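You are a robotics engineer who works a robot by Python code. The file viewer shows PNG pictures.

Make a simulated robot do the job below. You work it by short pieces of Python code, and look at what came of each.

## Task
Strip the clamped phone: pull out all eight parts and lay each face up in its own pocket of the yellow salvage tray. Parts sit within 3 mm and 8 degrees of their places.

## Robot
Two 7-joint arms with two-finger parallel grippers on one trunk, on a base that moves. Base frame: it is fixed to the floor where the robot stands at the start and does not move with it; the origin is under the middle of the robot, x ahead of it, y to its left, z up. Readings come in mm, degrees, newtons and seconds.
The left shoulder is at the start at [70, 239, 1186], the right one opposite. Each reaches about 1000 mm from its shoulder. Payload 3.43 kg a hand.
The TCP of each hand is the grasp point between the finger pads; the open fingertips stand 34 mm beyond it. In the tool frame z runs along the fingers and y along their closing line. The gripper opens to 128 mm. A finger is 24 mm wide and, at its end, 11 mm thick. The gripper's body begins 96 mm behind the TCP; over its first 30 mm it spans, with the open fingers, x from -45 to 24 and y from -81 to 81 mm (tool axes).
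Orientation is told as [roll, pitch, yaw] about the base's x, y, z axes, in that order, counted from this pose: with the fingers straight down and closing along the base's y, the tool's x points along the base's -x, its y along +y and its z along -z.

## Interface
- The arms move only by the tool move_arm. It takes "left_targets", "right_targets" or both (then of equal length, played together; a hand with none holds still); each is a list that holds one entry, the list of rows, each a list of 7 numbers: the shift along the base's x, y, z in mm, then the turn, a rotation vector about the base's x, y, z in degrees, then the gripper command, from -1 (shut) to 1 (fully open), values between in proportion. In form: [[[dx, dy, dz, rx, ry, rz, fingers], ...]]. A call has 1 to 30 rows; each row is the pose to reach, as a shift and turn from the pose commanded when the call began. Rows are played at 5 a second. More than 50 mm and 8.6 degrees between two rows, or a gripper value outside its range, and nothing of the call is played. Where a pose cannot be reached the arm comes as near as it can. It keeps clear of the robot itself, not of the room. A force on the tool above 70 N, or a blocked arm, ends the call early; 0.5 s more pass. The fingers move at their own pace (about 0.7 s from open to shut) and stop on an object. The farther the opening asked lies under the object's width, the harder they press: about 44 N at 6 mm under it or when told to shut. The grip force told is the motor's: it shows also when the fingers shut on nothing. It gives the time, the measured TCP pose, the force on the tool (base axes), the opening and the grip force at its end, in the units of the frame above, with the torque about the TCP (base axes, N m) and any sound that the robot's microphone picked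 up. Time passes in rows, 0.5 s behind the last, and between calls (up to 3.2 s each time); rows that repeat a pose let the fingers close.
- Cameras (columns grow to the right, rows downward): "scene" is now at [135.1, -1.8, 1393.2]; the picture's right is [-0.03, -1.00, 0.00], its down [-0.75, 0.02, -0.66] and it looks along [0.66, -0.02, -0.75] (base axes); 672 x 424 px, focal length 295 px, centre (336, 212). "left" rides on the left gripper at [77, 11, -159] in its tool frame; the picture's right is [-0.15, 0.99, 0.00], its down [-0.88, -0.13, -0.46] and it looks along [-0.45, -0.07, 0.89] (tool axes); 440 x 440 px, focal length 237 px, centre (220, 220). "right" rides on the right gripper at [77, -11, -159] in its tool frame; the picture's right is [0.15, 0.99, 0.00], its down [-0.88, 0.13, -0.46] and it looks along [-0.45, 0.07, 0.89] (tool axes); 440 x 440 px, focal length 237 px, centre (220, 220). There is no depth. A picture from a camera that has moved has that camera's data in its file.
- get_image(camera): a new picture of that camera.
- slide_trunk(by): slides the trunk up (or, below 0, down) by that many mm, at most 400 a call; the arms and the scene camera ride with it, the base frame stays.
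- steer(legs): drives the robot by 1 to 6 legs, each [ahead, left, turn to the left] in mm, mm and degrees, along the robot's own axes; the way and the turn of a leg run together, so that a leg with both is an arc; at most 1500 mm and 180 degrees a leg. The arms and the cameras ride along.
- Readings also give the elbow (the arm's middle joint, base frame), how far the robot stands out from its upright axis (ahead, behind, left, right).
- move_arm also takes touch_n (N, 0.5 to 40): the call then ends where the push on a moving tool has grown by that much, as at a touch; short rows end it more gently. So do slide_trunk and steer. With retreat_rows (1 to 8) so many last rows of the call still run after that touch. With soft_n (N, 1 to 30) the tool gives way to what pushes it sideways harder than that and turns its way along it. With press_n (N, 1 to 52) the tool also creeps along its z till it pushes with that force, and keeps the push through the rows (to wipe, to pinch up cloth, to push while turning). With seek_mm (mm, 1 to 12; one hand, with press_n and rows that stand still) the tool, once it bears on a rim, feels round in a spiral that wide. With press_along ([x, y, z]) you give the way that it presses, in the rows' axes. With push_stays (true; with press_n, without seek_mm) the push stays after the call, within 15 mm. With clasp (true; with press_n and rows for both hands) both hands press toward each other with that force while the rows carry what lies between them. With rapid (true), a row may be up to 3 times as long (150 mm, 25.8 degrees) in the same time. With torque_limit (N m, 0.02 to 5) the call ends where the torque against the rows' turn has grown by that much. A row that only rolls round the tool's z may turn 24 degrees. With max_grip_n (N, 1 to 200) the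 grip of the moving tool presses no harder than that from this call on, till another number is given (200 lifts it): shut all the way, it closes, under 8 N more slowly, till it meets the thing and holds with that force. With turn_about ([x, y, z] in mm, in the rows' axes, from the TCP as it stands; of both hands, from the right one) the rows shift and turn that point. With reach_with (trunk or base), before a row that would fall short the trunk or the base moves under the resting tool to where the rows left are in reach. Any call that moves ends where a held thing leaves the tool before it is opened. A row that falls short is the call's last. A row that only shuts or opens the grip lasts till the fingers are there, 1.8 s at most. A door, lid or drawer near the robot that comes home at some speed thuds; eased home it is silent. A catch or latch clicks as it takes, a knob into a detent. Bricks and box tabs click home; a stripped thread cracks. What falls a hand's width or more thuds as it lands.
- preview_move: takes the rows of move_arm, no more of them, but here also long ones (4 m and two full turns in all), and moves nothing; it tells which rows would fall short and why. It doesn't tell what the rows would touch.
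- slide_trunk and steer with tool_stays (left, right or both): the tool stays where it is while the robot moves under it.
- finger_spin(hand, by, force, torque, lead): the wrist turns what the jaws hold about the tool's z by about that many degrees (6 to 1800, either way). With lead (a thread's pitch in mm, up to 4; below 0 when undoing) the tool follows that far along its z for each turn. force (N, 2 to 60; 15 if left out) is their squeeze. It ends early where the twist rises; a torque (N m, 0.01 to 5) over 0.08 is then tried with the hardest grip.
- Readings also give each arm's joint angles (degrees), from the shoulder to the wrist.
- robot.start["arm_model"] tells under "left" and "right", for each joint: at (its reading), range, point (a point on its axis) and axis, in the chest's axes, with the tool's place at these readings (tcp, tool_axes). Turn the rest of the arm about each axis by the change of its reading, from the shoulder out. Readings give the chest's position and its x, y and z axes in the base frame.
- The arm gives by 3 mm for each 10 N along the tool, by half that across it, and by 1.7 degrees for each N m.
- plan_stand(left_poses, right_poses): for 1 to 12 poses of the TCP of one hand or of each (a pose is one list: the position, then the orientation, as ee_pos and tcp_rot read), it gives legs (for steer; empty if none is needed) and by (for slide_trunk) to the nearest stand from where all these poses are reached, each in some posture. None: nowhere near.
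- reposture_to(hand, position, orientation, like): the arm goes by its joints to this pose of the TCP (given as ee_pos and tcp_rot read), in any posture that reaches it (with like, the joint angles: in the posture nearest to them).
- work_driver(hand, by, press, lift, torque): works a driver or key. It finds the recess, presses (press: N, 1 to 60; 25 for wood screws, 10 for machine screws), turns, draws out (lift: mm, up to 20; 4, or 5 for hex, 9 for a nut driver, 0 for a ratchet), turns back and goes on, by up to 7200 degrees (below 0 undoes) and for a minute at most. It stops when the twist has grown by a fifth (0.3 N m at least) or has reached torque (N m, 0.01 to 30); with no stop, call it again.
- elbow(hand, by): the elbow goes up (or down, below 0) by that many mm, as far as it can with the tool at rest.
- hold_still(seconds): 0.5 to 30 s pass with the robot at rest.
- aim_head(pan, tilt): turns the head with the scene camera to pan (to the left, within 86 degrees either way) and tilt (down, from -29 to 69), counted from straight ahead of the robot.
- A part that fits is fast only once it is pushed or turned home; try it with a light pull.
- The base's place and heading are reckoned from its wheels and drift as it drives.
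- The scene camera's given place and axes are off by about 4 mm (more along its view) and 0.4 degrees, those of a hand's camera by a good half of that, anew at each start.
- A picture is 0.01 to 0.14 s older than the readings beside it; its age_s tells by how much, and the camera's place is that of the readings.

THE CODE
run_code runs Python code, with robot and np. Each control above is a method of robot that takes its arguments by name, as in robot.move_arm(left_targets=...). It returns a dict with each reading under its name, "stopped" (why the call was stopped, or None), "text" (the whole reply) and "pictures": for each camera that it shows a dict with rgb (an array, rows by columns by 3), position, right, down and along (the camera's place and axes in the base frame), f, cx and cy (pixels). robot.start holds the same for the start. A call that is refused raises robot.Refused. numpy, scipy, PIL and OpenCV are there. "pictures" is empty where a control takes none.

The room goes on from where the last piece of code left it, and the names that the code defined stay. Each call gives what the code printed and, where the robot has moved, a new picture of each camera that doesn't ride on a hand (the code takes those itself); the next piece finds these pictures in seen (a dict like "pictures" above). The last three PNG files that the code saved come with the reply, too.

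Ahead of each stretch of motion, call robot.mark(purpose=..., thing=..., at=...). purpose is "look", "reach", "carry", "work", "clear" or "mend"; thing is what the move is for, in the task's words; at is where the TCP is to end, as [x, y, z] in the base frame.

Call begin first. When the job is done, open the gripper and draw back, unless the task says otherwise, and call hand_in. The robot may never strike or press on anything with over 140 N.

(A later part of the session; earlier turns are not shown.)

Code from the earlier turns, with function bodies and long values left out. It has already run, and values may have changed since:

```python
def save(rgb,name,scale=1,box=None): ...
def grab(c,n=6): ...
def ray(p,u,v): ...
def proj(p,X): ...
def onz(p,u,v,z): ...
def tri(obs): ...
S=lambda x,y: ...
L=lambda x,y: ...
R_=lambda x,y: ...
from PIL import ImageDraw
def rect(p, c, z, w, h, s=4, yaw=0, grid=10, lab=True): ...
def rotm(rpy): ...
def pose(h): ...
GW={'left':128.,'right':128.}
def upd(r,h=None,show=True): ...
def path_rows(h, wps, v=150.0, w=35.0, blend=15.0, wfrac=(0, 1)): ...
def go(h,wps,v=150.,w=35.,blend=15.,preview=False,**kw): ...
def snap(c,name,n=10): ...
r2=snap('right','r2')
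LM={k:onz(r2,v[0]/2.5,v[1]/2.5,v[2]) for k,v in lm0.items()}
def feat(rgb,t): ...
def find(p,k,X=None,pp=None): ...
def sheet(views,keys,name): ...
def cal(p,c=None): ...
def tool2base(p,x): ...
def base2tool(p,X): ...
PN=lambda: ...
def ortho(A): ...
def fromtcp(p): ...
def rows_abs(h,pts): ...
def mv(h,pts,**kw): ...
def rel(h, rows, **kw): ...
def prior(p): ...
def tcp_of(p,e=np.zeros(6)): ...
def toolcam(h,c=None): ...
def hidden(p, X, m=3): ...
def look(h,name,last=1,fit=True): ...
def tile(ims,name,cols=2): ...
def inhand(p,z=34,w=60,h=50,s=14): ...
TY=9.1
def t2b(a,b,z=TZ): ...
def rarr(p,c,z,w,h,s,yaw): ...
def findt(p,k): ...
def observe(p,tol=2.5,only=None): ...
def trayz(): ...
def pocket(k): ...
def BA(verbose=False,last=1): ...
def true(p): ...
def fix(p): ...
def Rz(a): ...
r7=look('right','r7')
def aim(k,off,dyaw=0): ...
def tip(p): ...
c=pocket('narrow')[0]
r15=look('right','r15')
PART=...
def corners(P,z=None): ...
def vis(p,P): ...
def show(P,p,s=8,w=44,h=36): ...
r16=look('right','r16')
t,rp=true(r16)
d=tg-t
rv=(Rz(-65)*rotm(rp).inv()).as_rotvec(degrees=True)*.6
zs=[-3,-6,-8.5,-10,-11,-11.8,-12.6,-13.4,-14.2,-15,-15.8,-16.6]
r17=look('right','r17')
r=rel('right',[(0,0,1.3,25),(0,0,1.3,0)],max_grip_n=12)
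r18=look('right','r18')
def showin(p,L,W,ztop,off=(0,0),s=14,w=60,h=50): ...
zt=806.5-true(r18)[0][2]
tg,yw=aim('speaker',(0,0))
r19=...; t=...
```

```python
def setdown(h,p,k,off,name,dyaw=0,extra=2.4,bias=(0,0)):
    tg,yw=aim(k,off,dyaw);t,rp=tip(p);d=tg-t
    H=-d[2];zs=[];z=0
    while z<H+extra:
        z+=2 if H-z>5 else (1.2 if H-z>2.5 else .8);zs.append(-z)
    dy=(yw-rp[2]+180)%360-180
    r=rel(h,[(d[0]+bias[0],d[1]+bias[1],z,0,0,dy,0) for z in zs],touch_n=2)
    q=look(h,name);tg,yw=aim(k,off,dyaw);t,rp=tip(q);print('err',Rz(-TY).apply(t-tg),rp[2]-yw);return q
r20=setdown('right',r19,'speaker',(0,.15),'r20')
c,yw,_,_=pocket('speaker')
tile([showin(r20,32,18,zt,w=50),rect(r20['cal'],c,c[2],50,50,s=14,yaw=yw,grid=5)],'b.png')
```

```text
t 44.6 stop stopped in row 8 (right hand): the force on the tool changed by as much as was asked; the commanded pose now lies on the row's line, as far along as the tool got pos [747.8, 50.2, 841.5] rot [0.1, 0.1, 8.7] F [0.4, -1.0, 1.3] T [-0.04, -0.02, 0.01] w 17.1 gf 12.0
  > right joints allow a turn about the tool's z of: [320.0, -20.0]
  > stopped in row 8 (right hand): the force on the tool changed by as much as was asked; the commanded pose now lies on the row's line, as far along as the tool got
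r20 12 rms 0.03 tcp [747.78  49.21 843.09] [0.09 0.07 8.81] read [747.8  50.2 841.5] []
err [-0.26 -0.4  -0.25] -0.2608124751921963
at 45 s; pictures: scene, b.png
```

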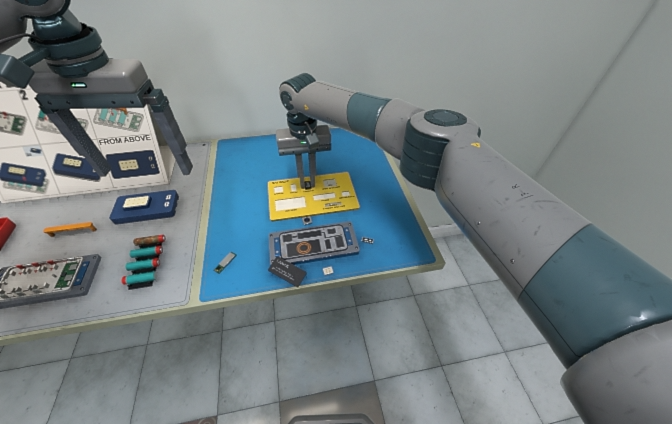

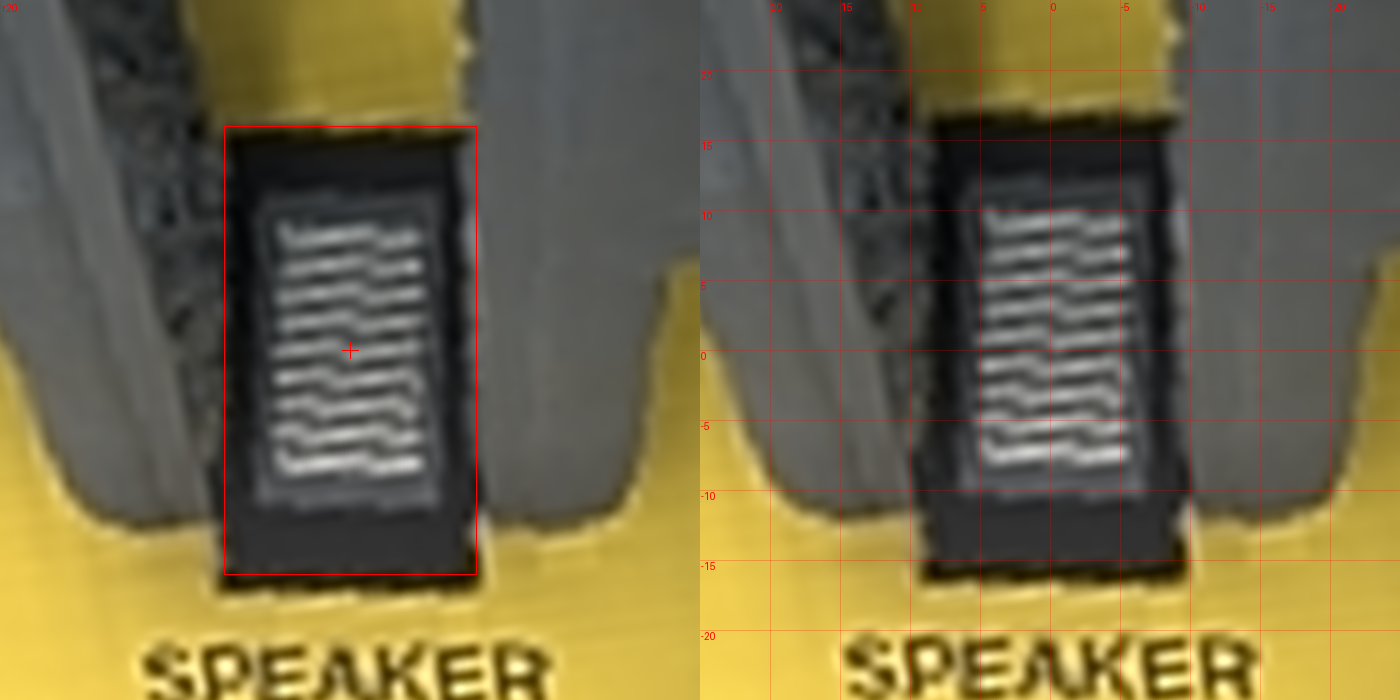

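```python
robot.mark(purpose='clear',thing='speaker',at=[747.8,49.2,865])
r=rel('right',[(0,0,0.5,23)])
r21=look('right','r21')
rect(r21['cal'],c,c[2]+.5,50,50,s=14,yaw=yw,grid=5).save('b.png')
fix(r21);t=true(r21)[0];m=PART['motor']['c']
for Y in (72.5,-107.5):
    W=[([t[0],t[1],864],None,23),([t[0]-25,t[1]-20,882],[0,0,9+(Y-9)*.08],22),([m[0]+8,m[1]+6,880],[0,0,9+(Y-9)*.93],22),([m[0],m[1],866],[0,0,Y],22),([m[0],m[1],846],None,22)]
    go('right',W,v=150,w=40,blend=8,preview=True)
```

```text
t 46.0 stop None pos [747.2, 49.6, 844.9] rot [0.1, 0.2, 8.7] F [0.3, 0.9, 0.6] T [0.03, 0.03, 0.0] w 22.9 gf 0.0
  > right joints allow a turn about the tool's z of: [320.0, -20.0]
r21 12 rms 0.04 tcp [747.8   48.68 844.64] [0.07 0.13 8.79] read [747.2  49.6 844.9] []
12 right hand would fall short: row 11, 12 (row 11: joint 7 at its end (1 is at the shoulder); short by 9.0 mm and 1.0 degrees; another posture of the arm reaches the last pose; with reach_with the robot looks for a place from which the rows are in reach)
18 every row is in reach
at 46 s; pictures: scene, b.png
```

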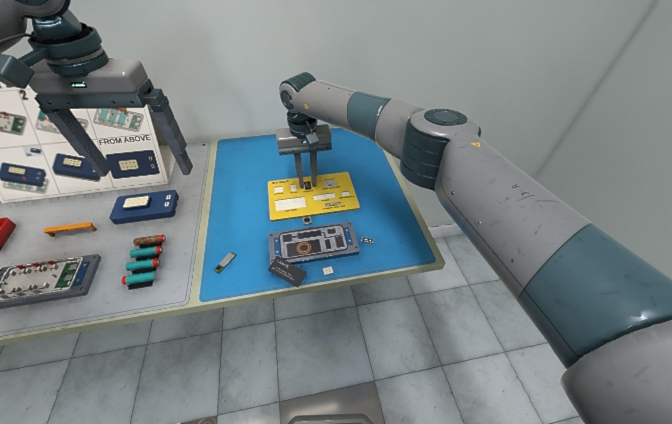

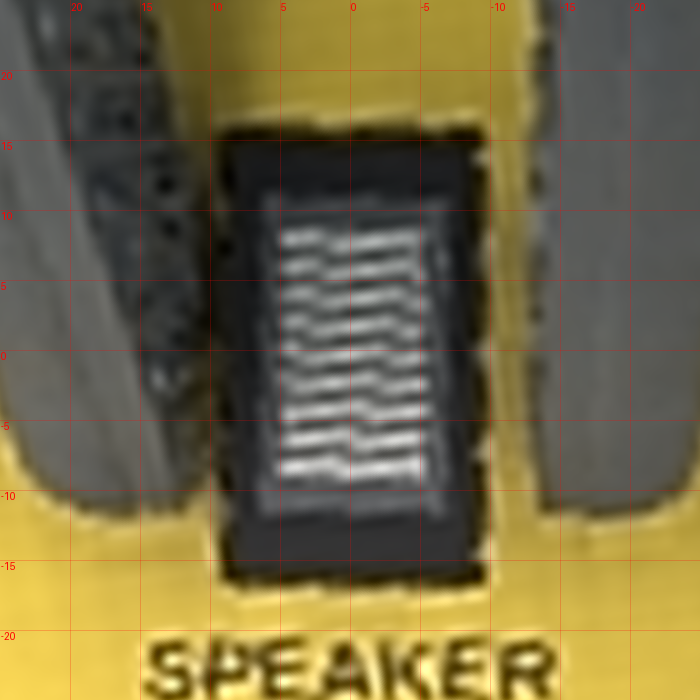

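```python
robot.mark(purpose='reach',thing='motor',at=[m[0],m[1],837.6])
go('right',W,v=150,w=40,blend=8)
r22=look('right','r22');print(tip(r22))
save(r22['rgb'],'a.png',2.5)
show(PART['motor'],r22,s=14,w=70,h=60).save('b.png')
```

```text
t 50.7 stop None pos [557.0, -101.8, 846.8] rot [0.2, -0.2, -107.3] F [0.0, 0.3, 0.4] T [0.04, -0.01, 0.01] w 22.9 gf 0.0
  > right joints allow a turn about the tool's z of: [170.0, -170.0]
r22 11 rms 0.12 tcp [ 556.67 -102.66  846.36] [   0.25   -0.2  -107.24] read [ 557.  -101.8  846.8] []
(array([ 556.78, -102.81,  812.36]), array([   0.25,   -0.2 , -107.24]))
at 51 s; pictures: scene, a.png, b.png
```

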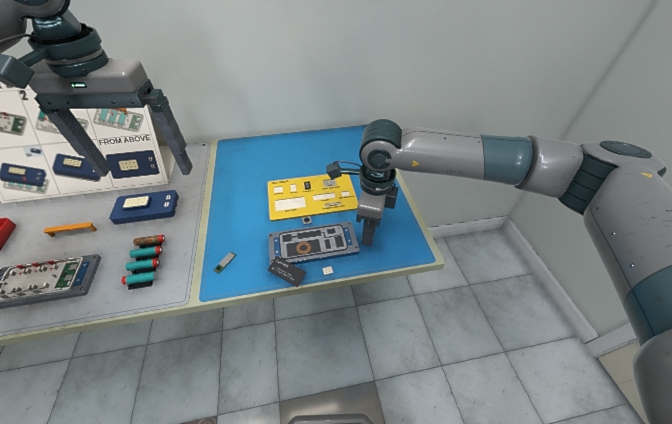

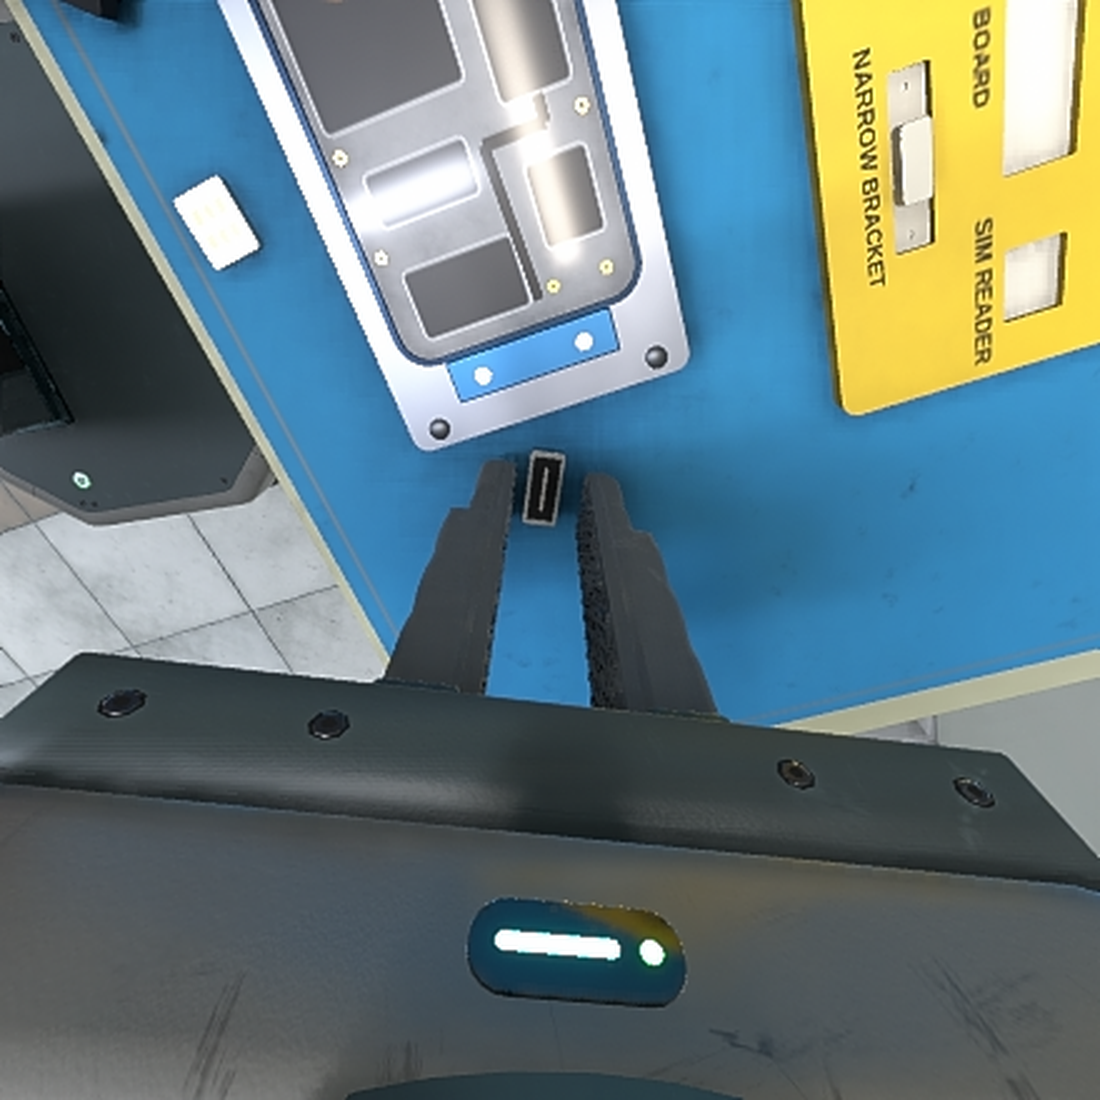

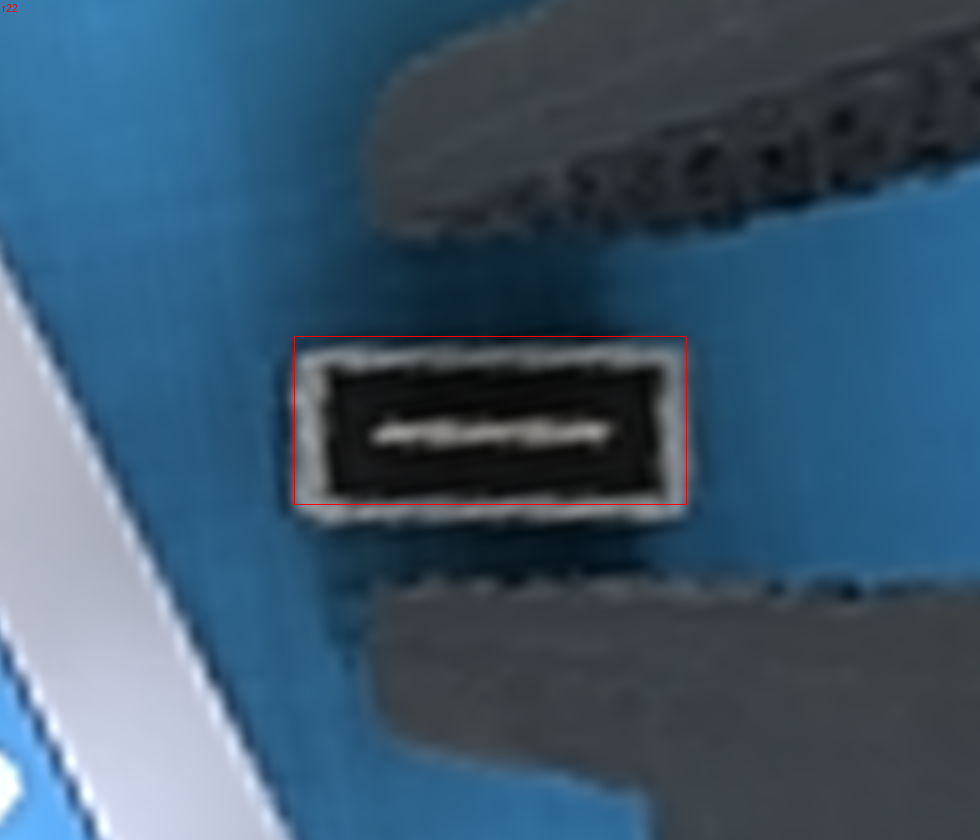

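```python
NP=[30]
def nm(h): NP[0]+=1;return h[0]+str(NP[0])
def pick(h,p,xy,yaw,ztip,force=12):
    fix(p)
    go(h,[([xy[0],xy[1],ztip+34],[0,0,yaw],None)],v=25)
    q=look(h,nm(h));dz=float(np.clip(ztip-tip(q)[0][2],-1.5,1.5));print('dz',dz)
    if abs(dz)>.45: r=rel(h,[(0,0,dz,GW[h]),(0,0,dz,0)],max_grip_n=force)
    else: r=rel(h,[(0,0,0,0)],max_grip_n=force)
    q=look(h,nm(h));print('tip',tip(q));return q
def carry(h,p,k,off=(0,0),dyaw=0,zc=878,v=140,yaw0=None):
    tg,yw=aim(k,off,dyaw);fix(p);t,rp=true(p);y0=rp[2] if yaw0 is None else yaw0
    f=lambda s,z:([*(t[:2]+s*(tg[:2]-t[:2])),z],[0,0,y0+s*(yw-y0)],0)
    W=[f(0,860),f(.07,zc),f(.95,zc-3),f(1,863),f(1,850)]
    rows,_=path_rows(h,W,v,40,8);pv=robot.preview_move(**{h+'_targets':[rows]})['text'];print(len(rows),pv)
    assert 'every row' in pv
    robot.mark(purpose='carry',thing={'sim':'SIM reader'}.get(k,k),at=[tg[0],tg[1],843.5])
    go(h,W,v=v,w=40,blend=8)
    q=look(h,nm(h));print('err',tip(q)[0]-aim(k,off,dyaw)[0]);return q
g=pick('right',r22,(556.05,-101.5),-107.5,803.6)
zt=806.5-true(g)[0][2]
if 9<g['w']<14:
    q=carry('right',g,'motor')
    tile([showin(g,28,12,zt,w=50),showin(q,28,12,zt,w=50)],'b.png')
```

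```text
t 51.9 stop None pos [555.2, -99.4, 836.9] rot [0.1, 0.2, -107.2] F [-0.8, 0.0, 0.3] T [-0.01, 0.03, 0.01] w 22.9 gf 0.0
  > right joints allow a turn about the tool's z of: [180.0, -170.0]
r31 11 rms 0.12 tcp [ 555.5  -100.18  837.16] [   0.11    0.19 -107.21] read [555.2 -99.4 836.9] []
dz 0.44039565934485836
t 53.3 stop None pos [555.2, -99.5, 837.1] rot [0.0, 0.1, -107.5] F [0.2, 0.2, 2.1] T [0.07, -0.02, -0.04] w 10.9 gf 16.4
  > right joints allow a turn about the tool's z of: [180.0, -170.0]
r32 11 rms 0.11 tcp [ 555.31 -100.18  837.47] [  -0.02    0.07 -107.54] read [555.2 -99.5 837.1] []
tip (array([ 555.31, -100.14,  803.47]), array([  -0.02,    0.07, -107.54]))
18 every row is in reach
t 58.1 stop None pos [743.3, 88.3, 849.4] rot [-0.3, 0.1, 9.4] F [-0.8, -0.4, -0.3] T [0.01, 0.04, 0.06] w 10.9 gf 16.3
  > right joints allow a turn about the tool's z of: [320.0, -20.0]
r33 11 rms 0.03 tcp [742.64  88.47 848.96] [-0.24  0.08  9.27] read [743.3  88.3 849.4] []
err [ 1.26 -0.8   5.36]
at 58 s; pictures: scene, b.png
```

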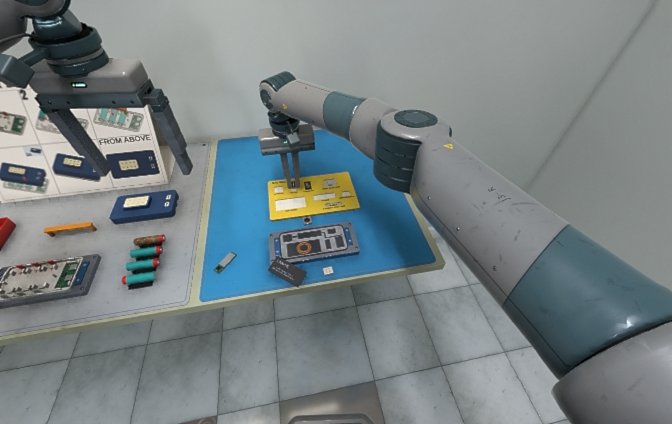

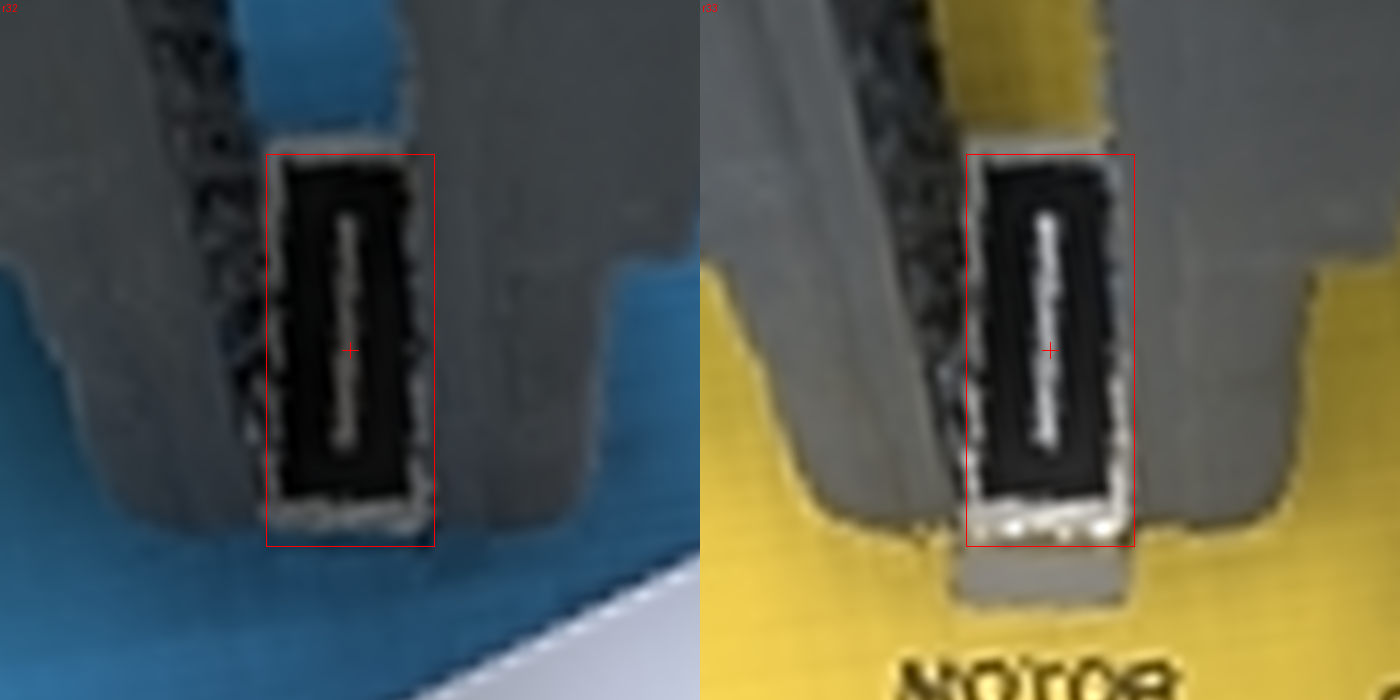

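```python
q2=setdown('right',q,'motor',(1.3,.25),nm('right'))
c,yw,_,_=pocket('motor')
tile([showin(q2,28,12,zt,off=(1.3,.25),w=50),rect(q2['cal'],c,c[2],50,50,s=14,yaw=yw,grid=5)],'b.png')
```

```text
t 60.4 stop stopped in row 8 (right hand): the force on the tool changed by as much as was asked; the commanded pose now lies on the row's line, as far along as the tool got pos [740.3, 89.4, 843.6] rot [-0.2, -0.1, 8.8] F [0.5, 0.5, 1.3] T [0.04, 0.01, 0.03] w 10.9 gf 16.1
  > right joints allow a turn about the tool's z of: [310.0, -20.0]
  > stopped in row 8 (right hand): the force on the tool changed by as much as was asked; the commanded pose now lies on the row's line, as far along as the tool got
r34 11 rms 0.03 tcp [739.96  89.6  843.41] [-0.16 -0.02  8.81] read [740.3  89.4 843.6] []
err [ 0.03  0.88 -0.2 ] -0.23904783010655706
at 60 s; pictures: scene, b.png
```

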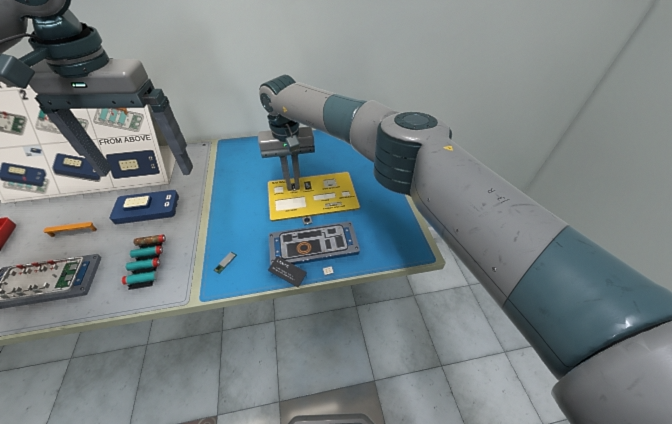

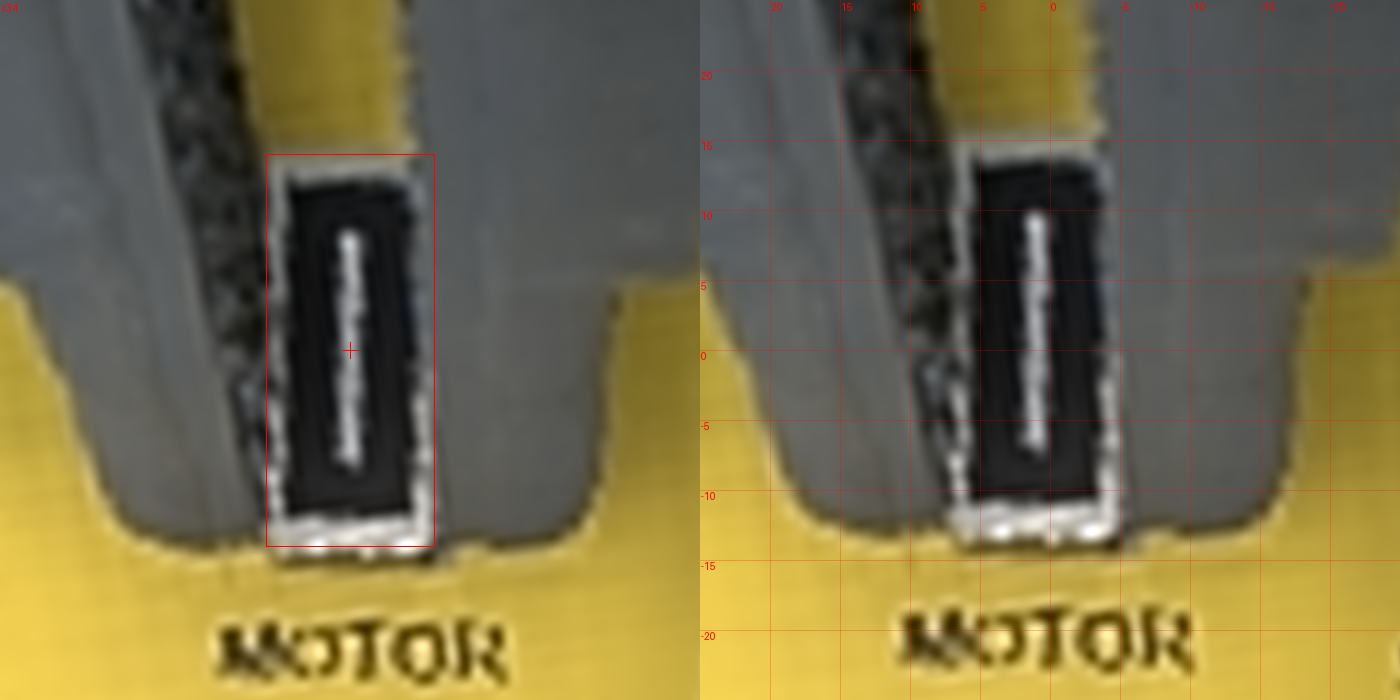

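```python
def release(h,p,k,wd,nudge=(0,0),ztop=.5,w=50,hh=50,s=14):
    t=true(p)[0];robot.mark(purpose='clear',thing={'sim':'SIM reader'}.get(k,k),at=[t[0],t[1],864])
    d=Rz(TY).apply([*nudge,0])
    rows=[(d[0],d[1],.3,0)] if np.abs(d).max()>0 else []
    rel(h,rows+[(d[0],d[1],.3,wd)])
    q=look(h,nm(h));c,yw,_,_=pocket(k)
    rect(q['cal'],c,c[2]+ztop,w,hh,s=s,yaw=yw,grid=5).save('a.png');return q
q3=release('right',q2,'motor',18,nudge=(0,-.6))
tile([show(PART['camera'],p,s=10,w=70,h=50) for p in [r2,r7,r15,r16]],'b.png')
```

```text
t 61.0 stop None pos [740.2, 90.0, 844.2] rot [-0.2, 0.0, 8.8] F [0.3, 0.0, -0.3] T [0.01, -0.01, 0.02] w 18.1 gf 0.1
  > right joints allow a turn about the tool's z of: [310.0, -20.0]
r35 11 rms 0.03 tcp [739.87  88.79 843.86] [-0.27  0.07  8.79] read [740.2  90.  844.2] []
at 61 s; pictures: scene, a.png, b.png
```

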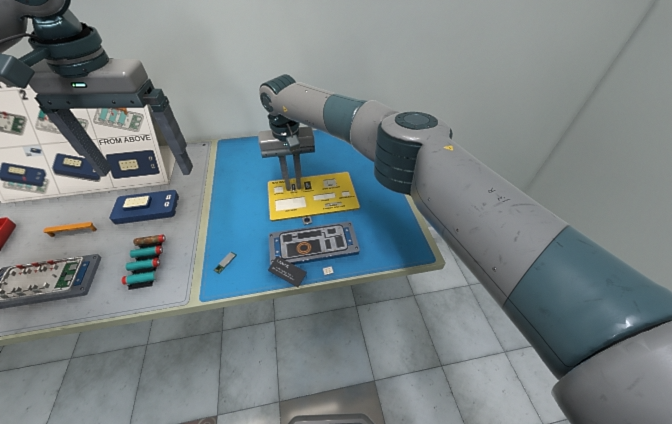

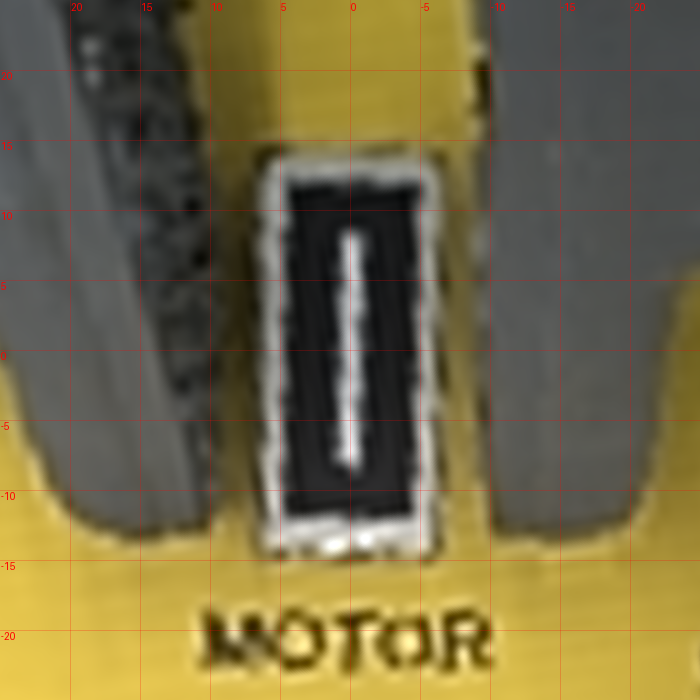

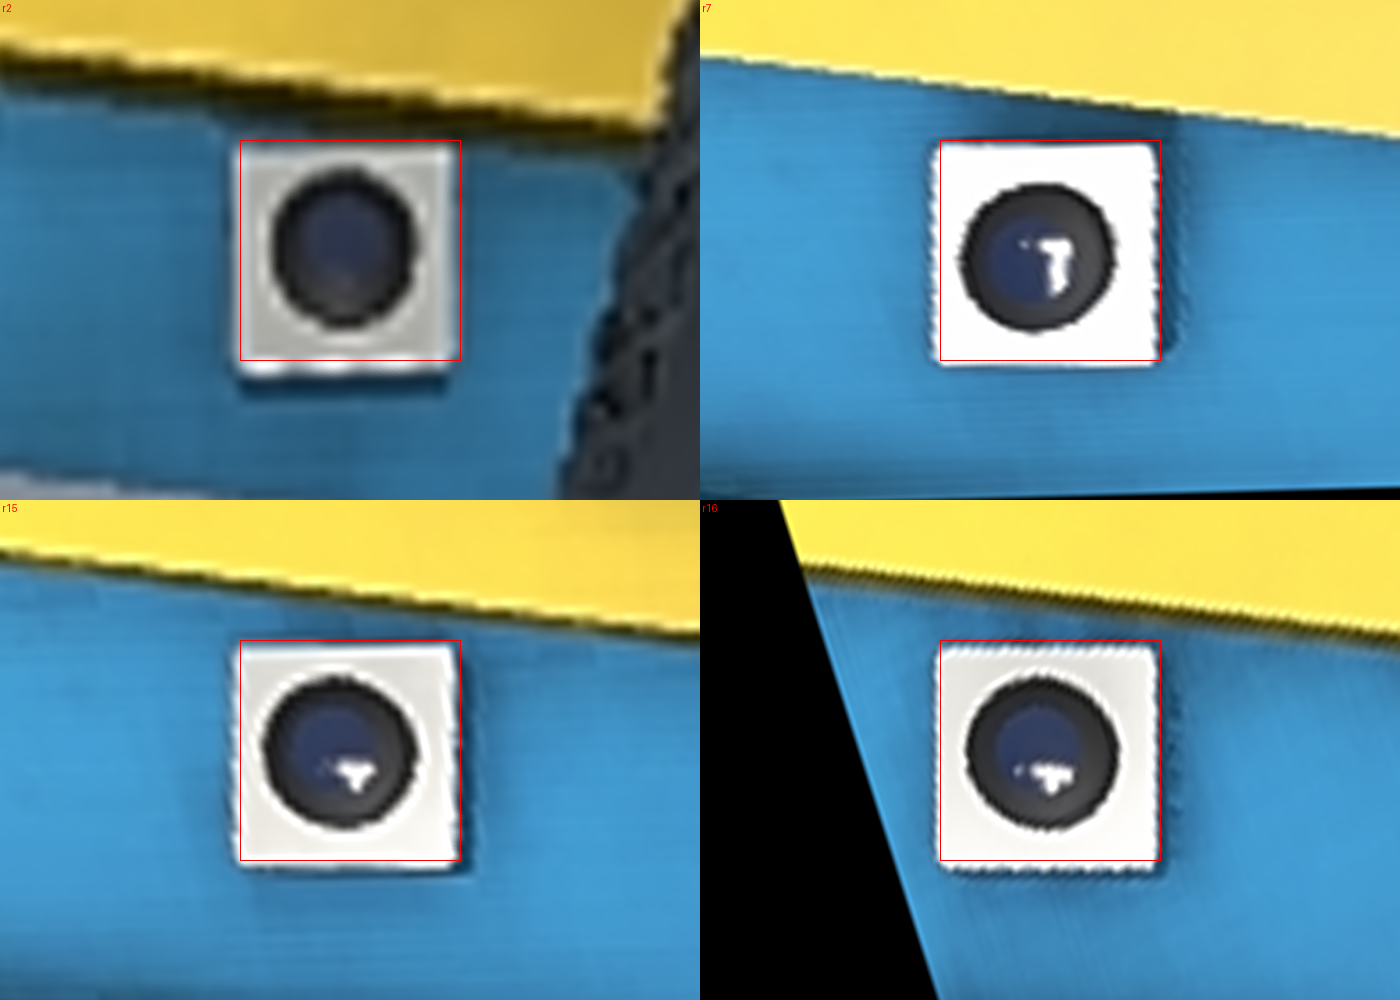

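```python
PART['camera'].update(c=[621.3,47.2,807.6],yaw=15.7)
gp=np.array(PART['camera']['c'])+Rz(15.7).apply([-2.8,0,0])
def reach(h,p,thing,xy,yaw,wd,zend=848,zc=878,v=150):
    fix(p);t,rp=true(p);y0=rp[2];w0=GW[h];xy=np.array(xy[:2])
    f=lambda s,z,w:([*(t[:2]+s*(xy-t[:2])),z],[0,0,y0+s*(yaw-y0)],w)
    W=[f(0,860,w0),f(.07,zc,w0),f(.95,zc,wd),f(1,864,wd),f(1,zend,wd)]
    rows,_=path_rows(h,W,v,40,8);pv=robot.preview_move(**{h+'_targets':[rows]})['text'];print(len(rows),pv)
    assert 'every row' in pv
    robot.mark(purpose='reach',thing=thing,at=[xy[0],xy[1],838])
    go(h,W,v=v,w=40,blend=8)
    q=look(h,nm(h));print('tip',tip(q));return q
a=reach('right',q3,'camera',gp,15.7,31,zend=849,zc=870,v=130)
show(PART['camera'],a,s=14,w=70,h=60).save('b.png')
```

```text
9 every row is in reach
t 64.0 stop None pos [621.0, 47.0, 848.5] rot [0.0, 0.0, 15.8] F [1.0, -0.2, 0.9] T [-0.01, 0.05, -0.01] w 31.0 gf 0.0
  > right joints allow a turn about the tool's z of: [310.0, -50.0]
r36 13 rms 0.06 tcp [619.94  46.64 848.77] [ 0.04  0.13 15.8 ] read [621.   47.  848.5] []
tip (array([619.86,  46.64, 814.77]), array([ 0.04,  0.13, 15.8 ]))
at 64 s; pictures: scene, b.png
```

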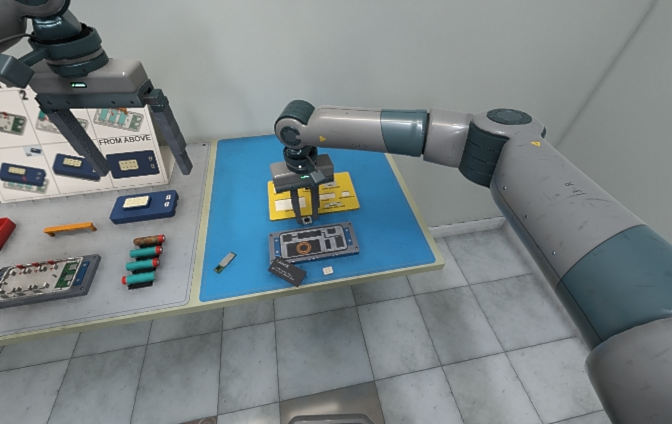

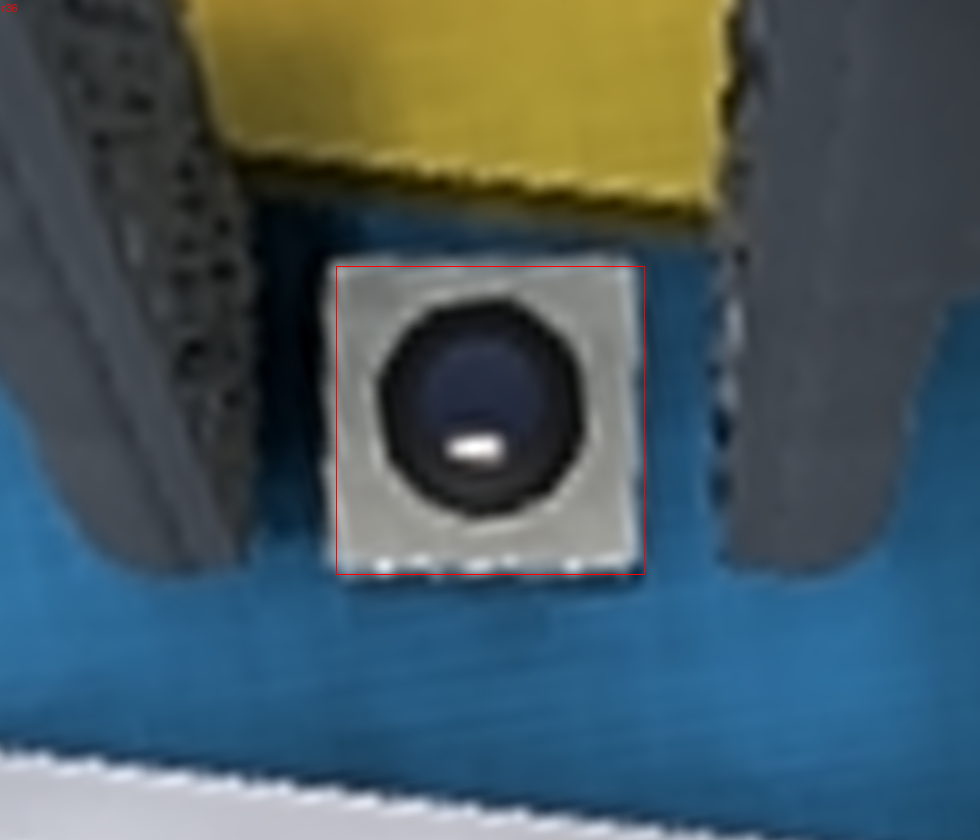

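```python
g=pick('right',a,(gp[0]-.1,gp[1]+.4),15.7,804.5)
zt=807.6-true(g)[0][2]
cc=np.array(PART['camera']['c'])+Rz(15.7).apply([.3,.4,0]);off=(Rz(-15.7).apply(cc-tip(g)[0])[0],.2);print(off)
if 19<g['w']<24:
    q=carry('right',g,'camera',off,zc=870,v=130)
    tile([showin(g,22,22,zt,off=off,w=50),showin(q,22,22,zt,off=off,w=50)],'b.png')
```

```text
t 65.1 stop None pos [618.4, 46.5, 839.5] rot [0.0, 0.0, 15.8] F [0.4, 0.8, 0.1] T [0.03, 0.04, 0.02] w 31.0 gf 0.0
  > right joints allow a turn about the tool's z of: [310.0, -50.0]
r37 13 rms 0.11 tcp [617.95  46.81 839.62] [ 0.03  0.1  15.82] read [618.4  46.5 839.5] []
dz -1.12350387855588
t 66.2 stop None pos [617.8, 48.1, 836.2] rot [-0.3, -0.1, 16.0] F [0.0, 0.4, 0.0] T [0.02, -0.02, -0.01] w 21.4 gf 10.3
  > right joints allow a turn about the tool's z of: [310.0, -50.0]
r38 14 rms 0.06 tcp [617.87  47.19 837.65] [-0.13 -0.04 15.84] read [617.8  48.1 836.2] []
tip (array([617.92,  47.12, 803.65]), array([-0.13, -0.04, 15.84]))
(np.float64(3.579477355219335), 0.2)
9 every row is in reach
t 69.4 stop None pos [729.8, 129.2, 850.2] rot [0.1, -0.1, 9.1] F [-0.2, 0.1, -0.3] T [0.0, -0.01, 0.01] w 21.4 gf 9.7
  > right joints allow a turn about the tool's z of: [310.0, -20.0]
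r39 7 rms 0.03 tcp [730.13 129.03 849.79] [ 0.03 -0.09  9.12] read [729.8 129.2 850.2] []
err [-1.06 -0.81  6.22]
at 69 s; pictures: scene, b.png
```

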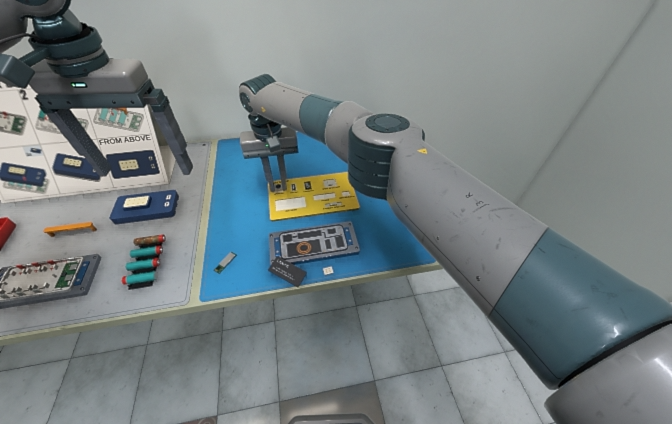

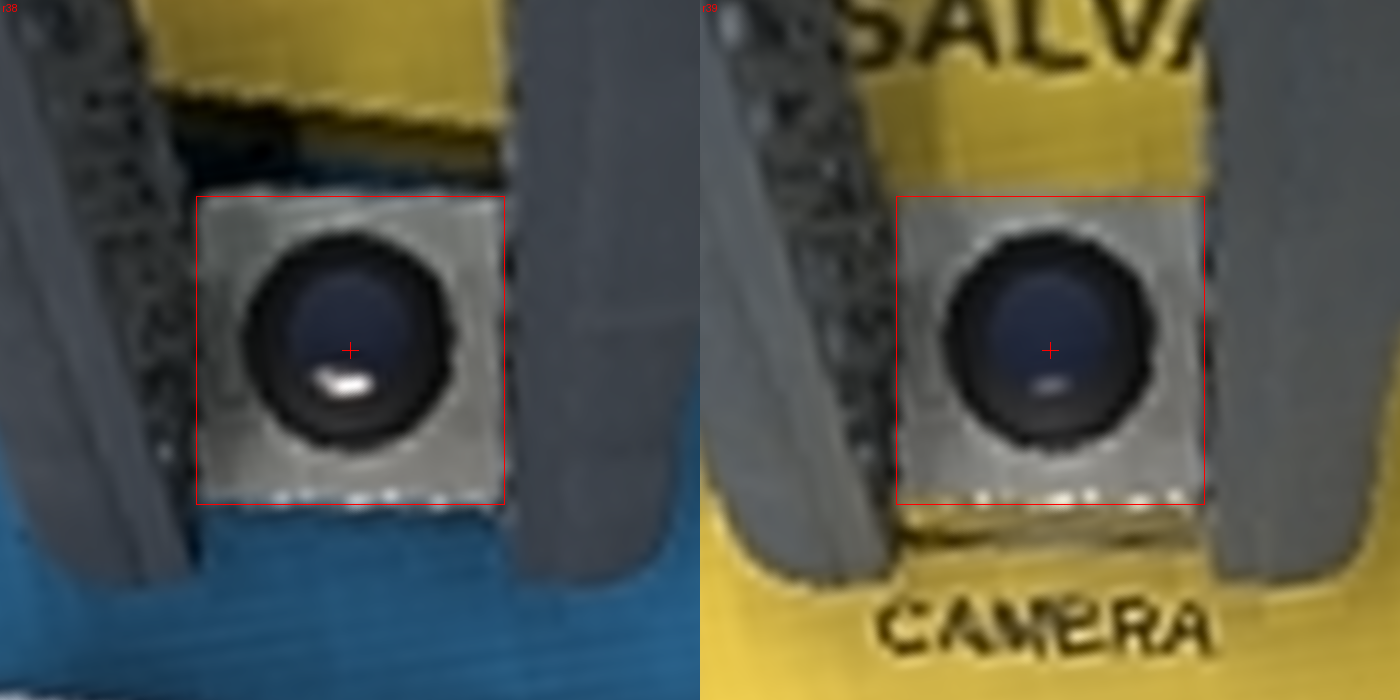

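```python
off=(3.7,.2)
q2=setdown('right',q,'camera',off,nm('right'))
c,yw,_,_=pocket('camera')
tile([showin(q2,22,22,zt,off=off,w=50),rect(q2['cal'],c,c[2],50,50,s=14,yaw=yw,grid=5)],'b.png')
def seated(p,k,off,dyaw=0):
    e=Rz(-TY).apply(tip(p)[0]-aim(k,off,dyaw)[0])
    return (e[2]<.35 and np.abs(e[:2]).max()<1.05),tuple(-.7*x if abs(x)>.6 else 0 for x in e[:2])
ok,nd=seated(q2,'camera',off)
if ok: q3=release('right',q2,'camera',28,nudge=nd,ztop=1.7)
```

```text
t 71.5 stop stopped in row 8 (right hand): the force on the tool changed by as much as was asked; the commanded pose now lies on the row's line, as far along as the tool got pos [730.9, 130.3, 842.6] rot [0.1, 0.0, 9.2] F [1.1, -0.2, 1.3] T [0.04, -0.02, -0.02] w 21.4 gf 10.4
  > right joints allow a turn about the tool's z of: [320.0, -20.0]
  > stopped in row 8 (right hand): the force on the tool changed by as much as was asked; the commanded pose now lies on the row's line, as far along as the tool got
r40 7 rms 0.03 tcp [731.21 130.49 843.51] [ 0.05 -0.04  9.16] read [730.9 130.3 842.6] []
err [ 0.25  0.64 -0.08] 0.08825191526474718
t 72.2 stop None pos [731.9, 130.0, 843.1] rot [0.0, 0.0, 8.7] F [0.4, -0.3, -0.1] T [-0.01, 0.0, -0.01] w 28.1 gf 0.1
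  > right joints allow a turn about the tool's z of: [320.0, -20.0]
r41 7 rms 0.02 tcp [731.82 129.39 843.64] [-0.03  0.07  8.67] read [731.9 130.  843.1] []
at 72 s; pictures: scene, b.png, a.png
```

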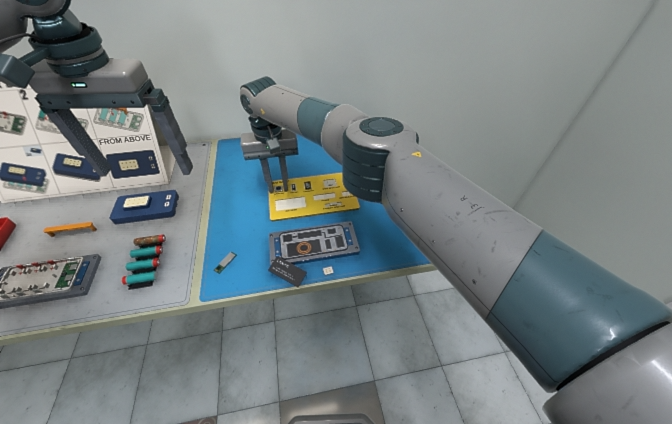

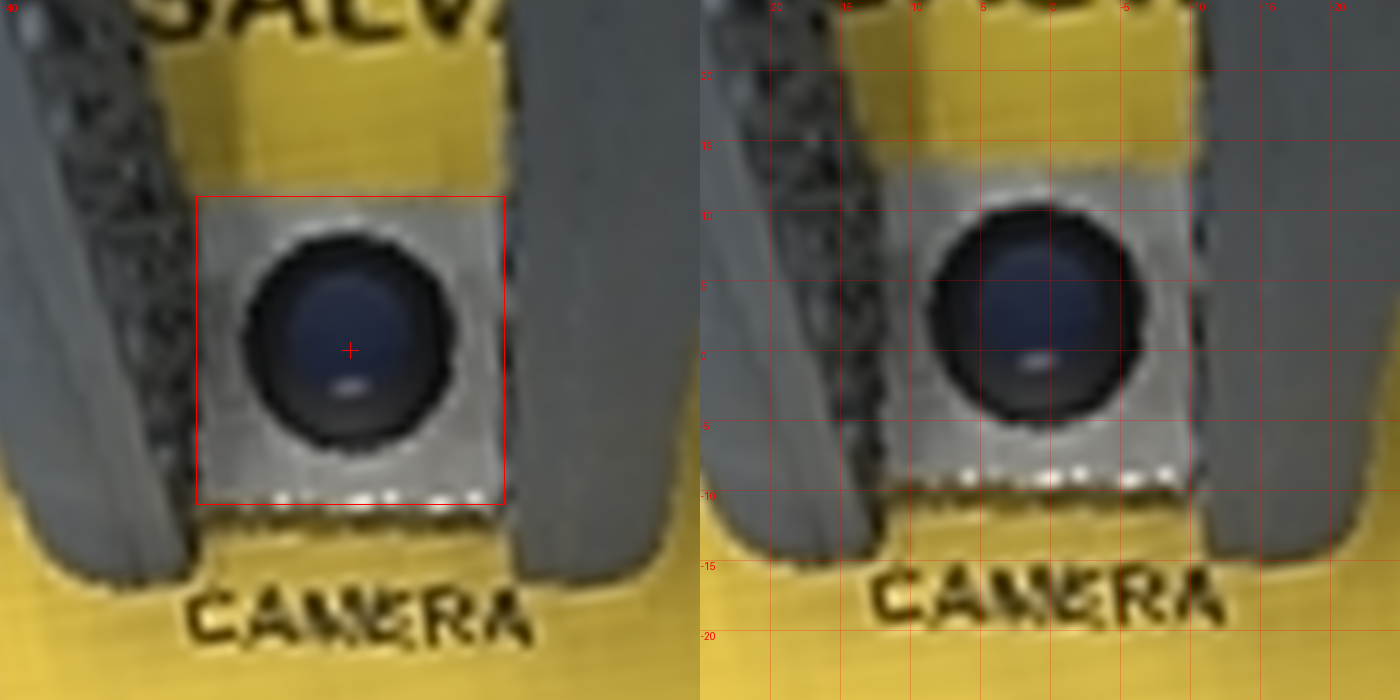

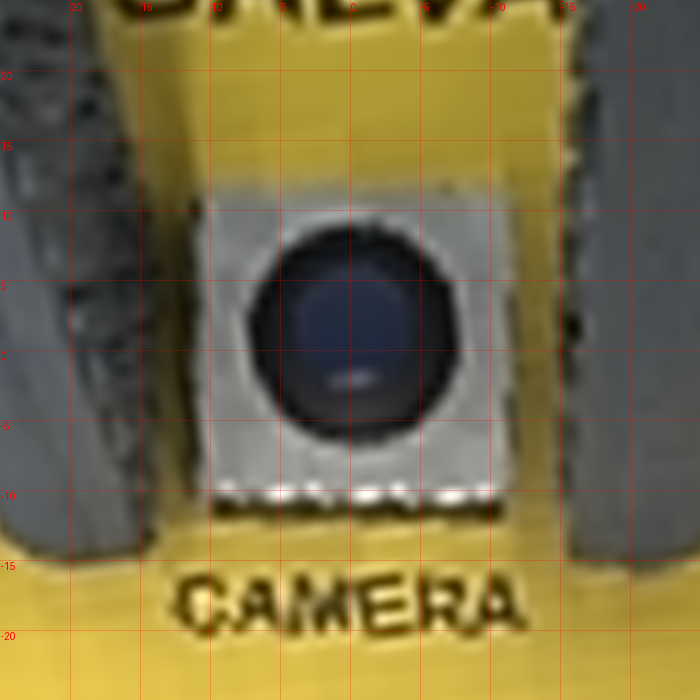

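```python
print(LM['sim']);PART['sim']['c']=list(LM['sim'])
a=reach('right',q3,'SIM reader',PART['sim']['c'],15.7,29,zend=847,zc=880,v=170)
save(a['rgb'],'a.png',2.5)
show(PART['sim'],a,s=14,w=70,h=60).save('b.png')
```

```text
[474.58  -3.63 806.4 ]
12 every row is in reach
t 75.8 stop None pos [475.4, -2.6, 848.4] rot [0.3, 0.0, 15.9] F [0.9, 0.1, -0.3] T [0.0, 0.01, 0.01] w 28.1 gf 0.0
  > right joints allow a turn about the tool's z of: [280.0, -70.0]
r42 2 rms 0.03 tcp [475.13  -2.6  848.13] [ 0.22  0.   15.88] read [475.4  -2.6 848.4] []
tip (array([475.09,  -2.47, 814.13]), array([ 0.22,  0.  , 15.88]))
at 76 s; pictures: scene, a.png, b.png
```

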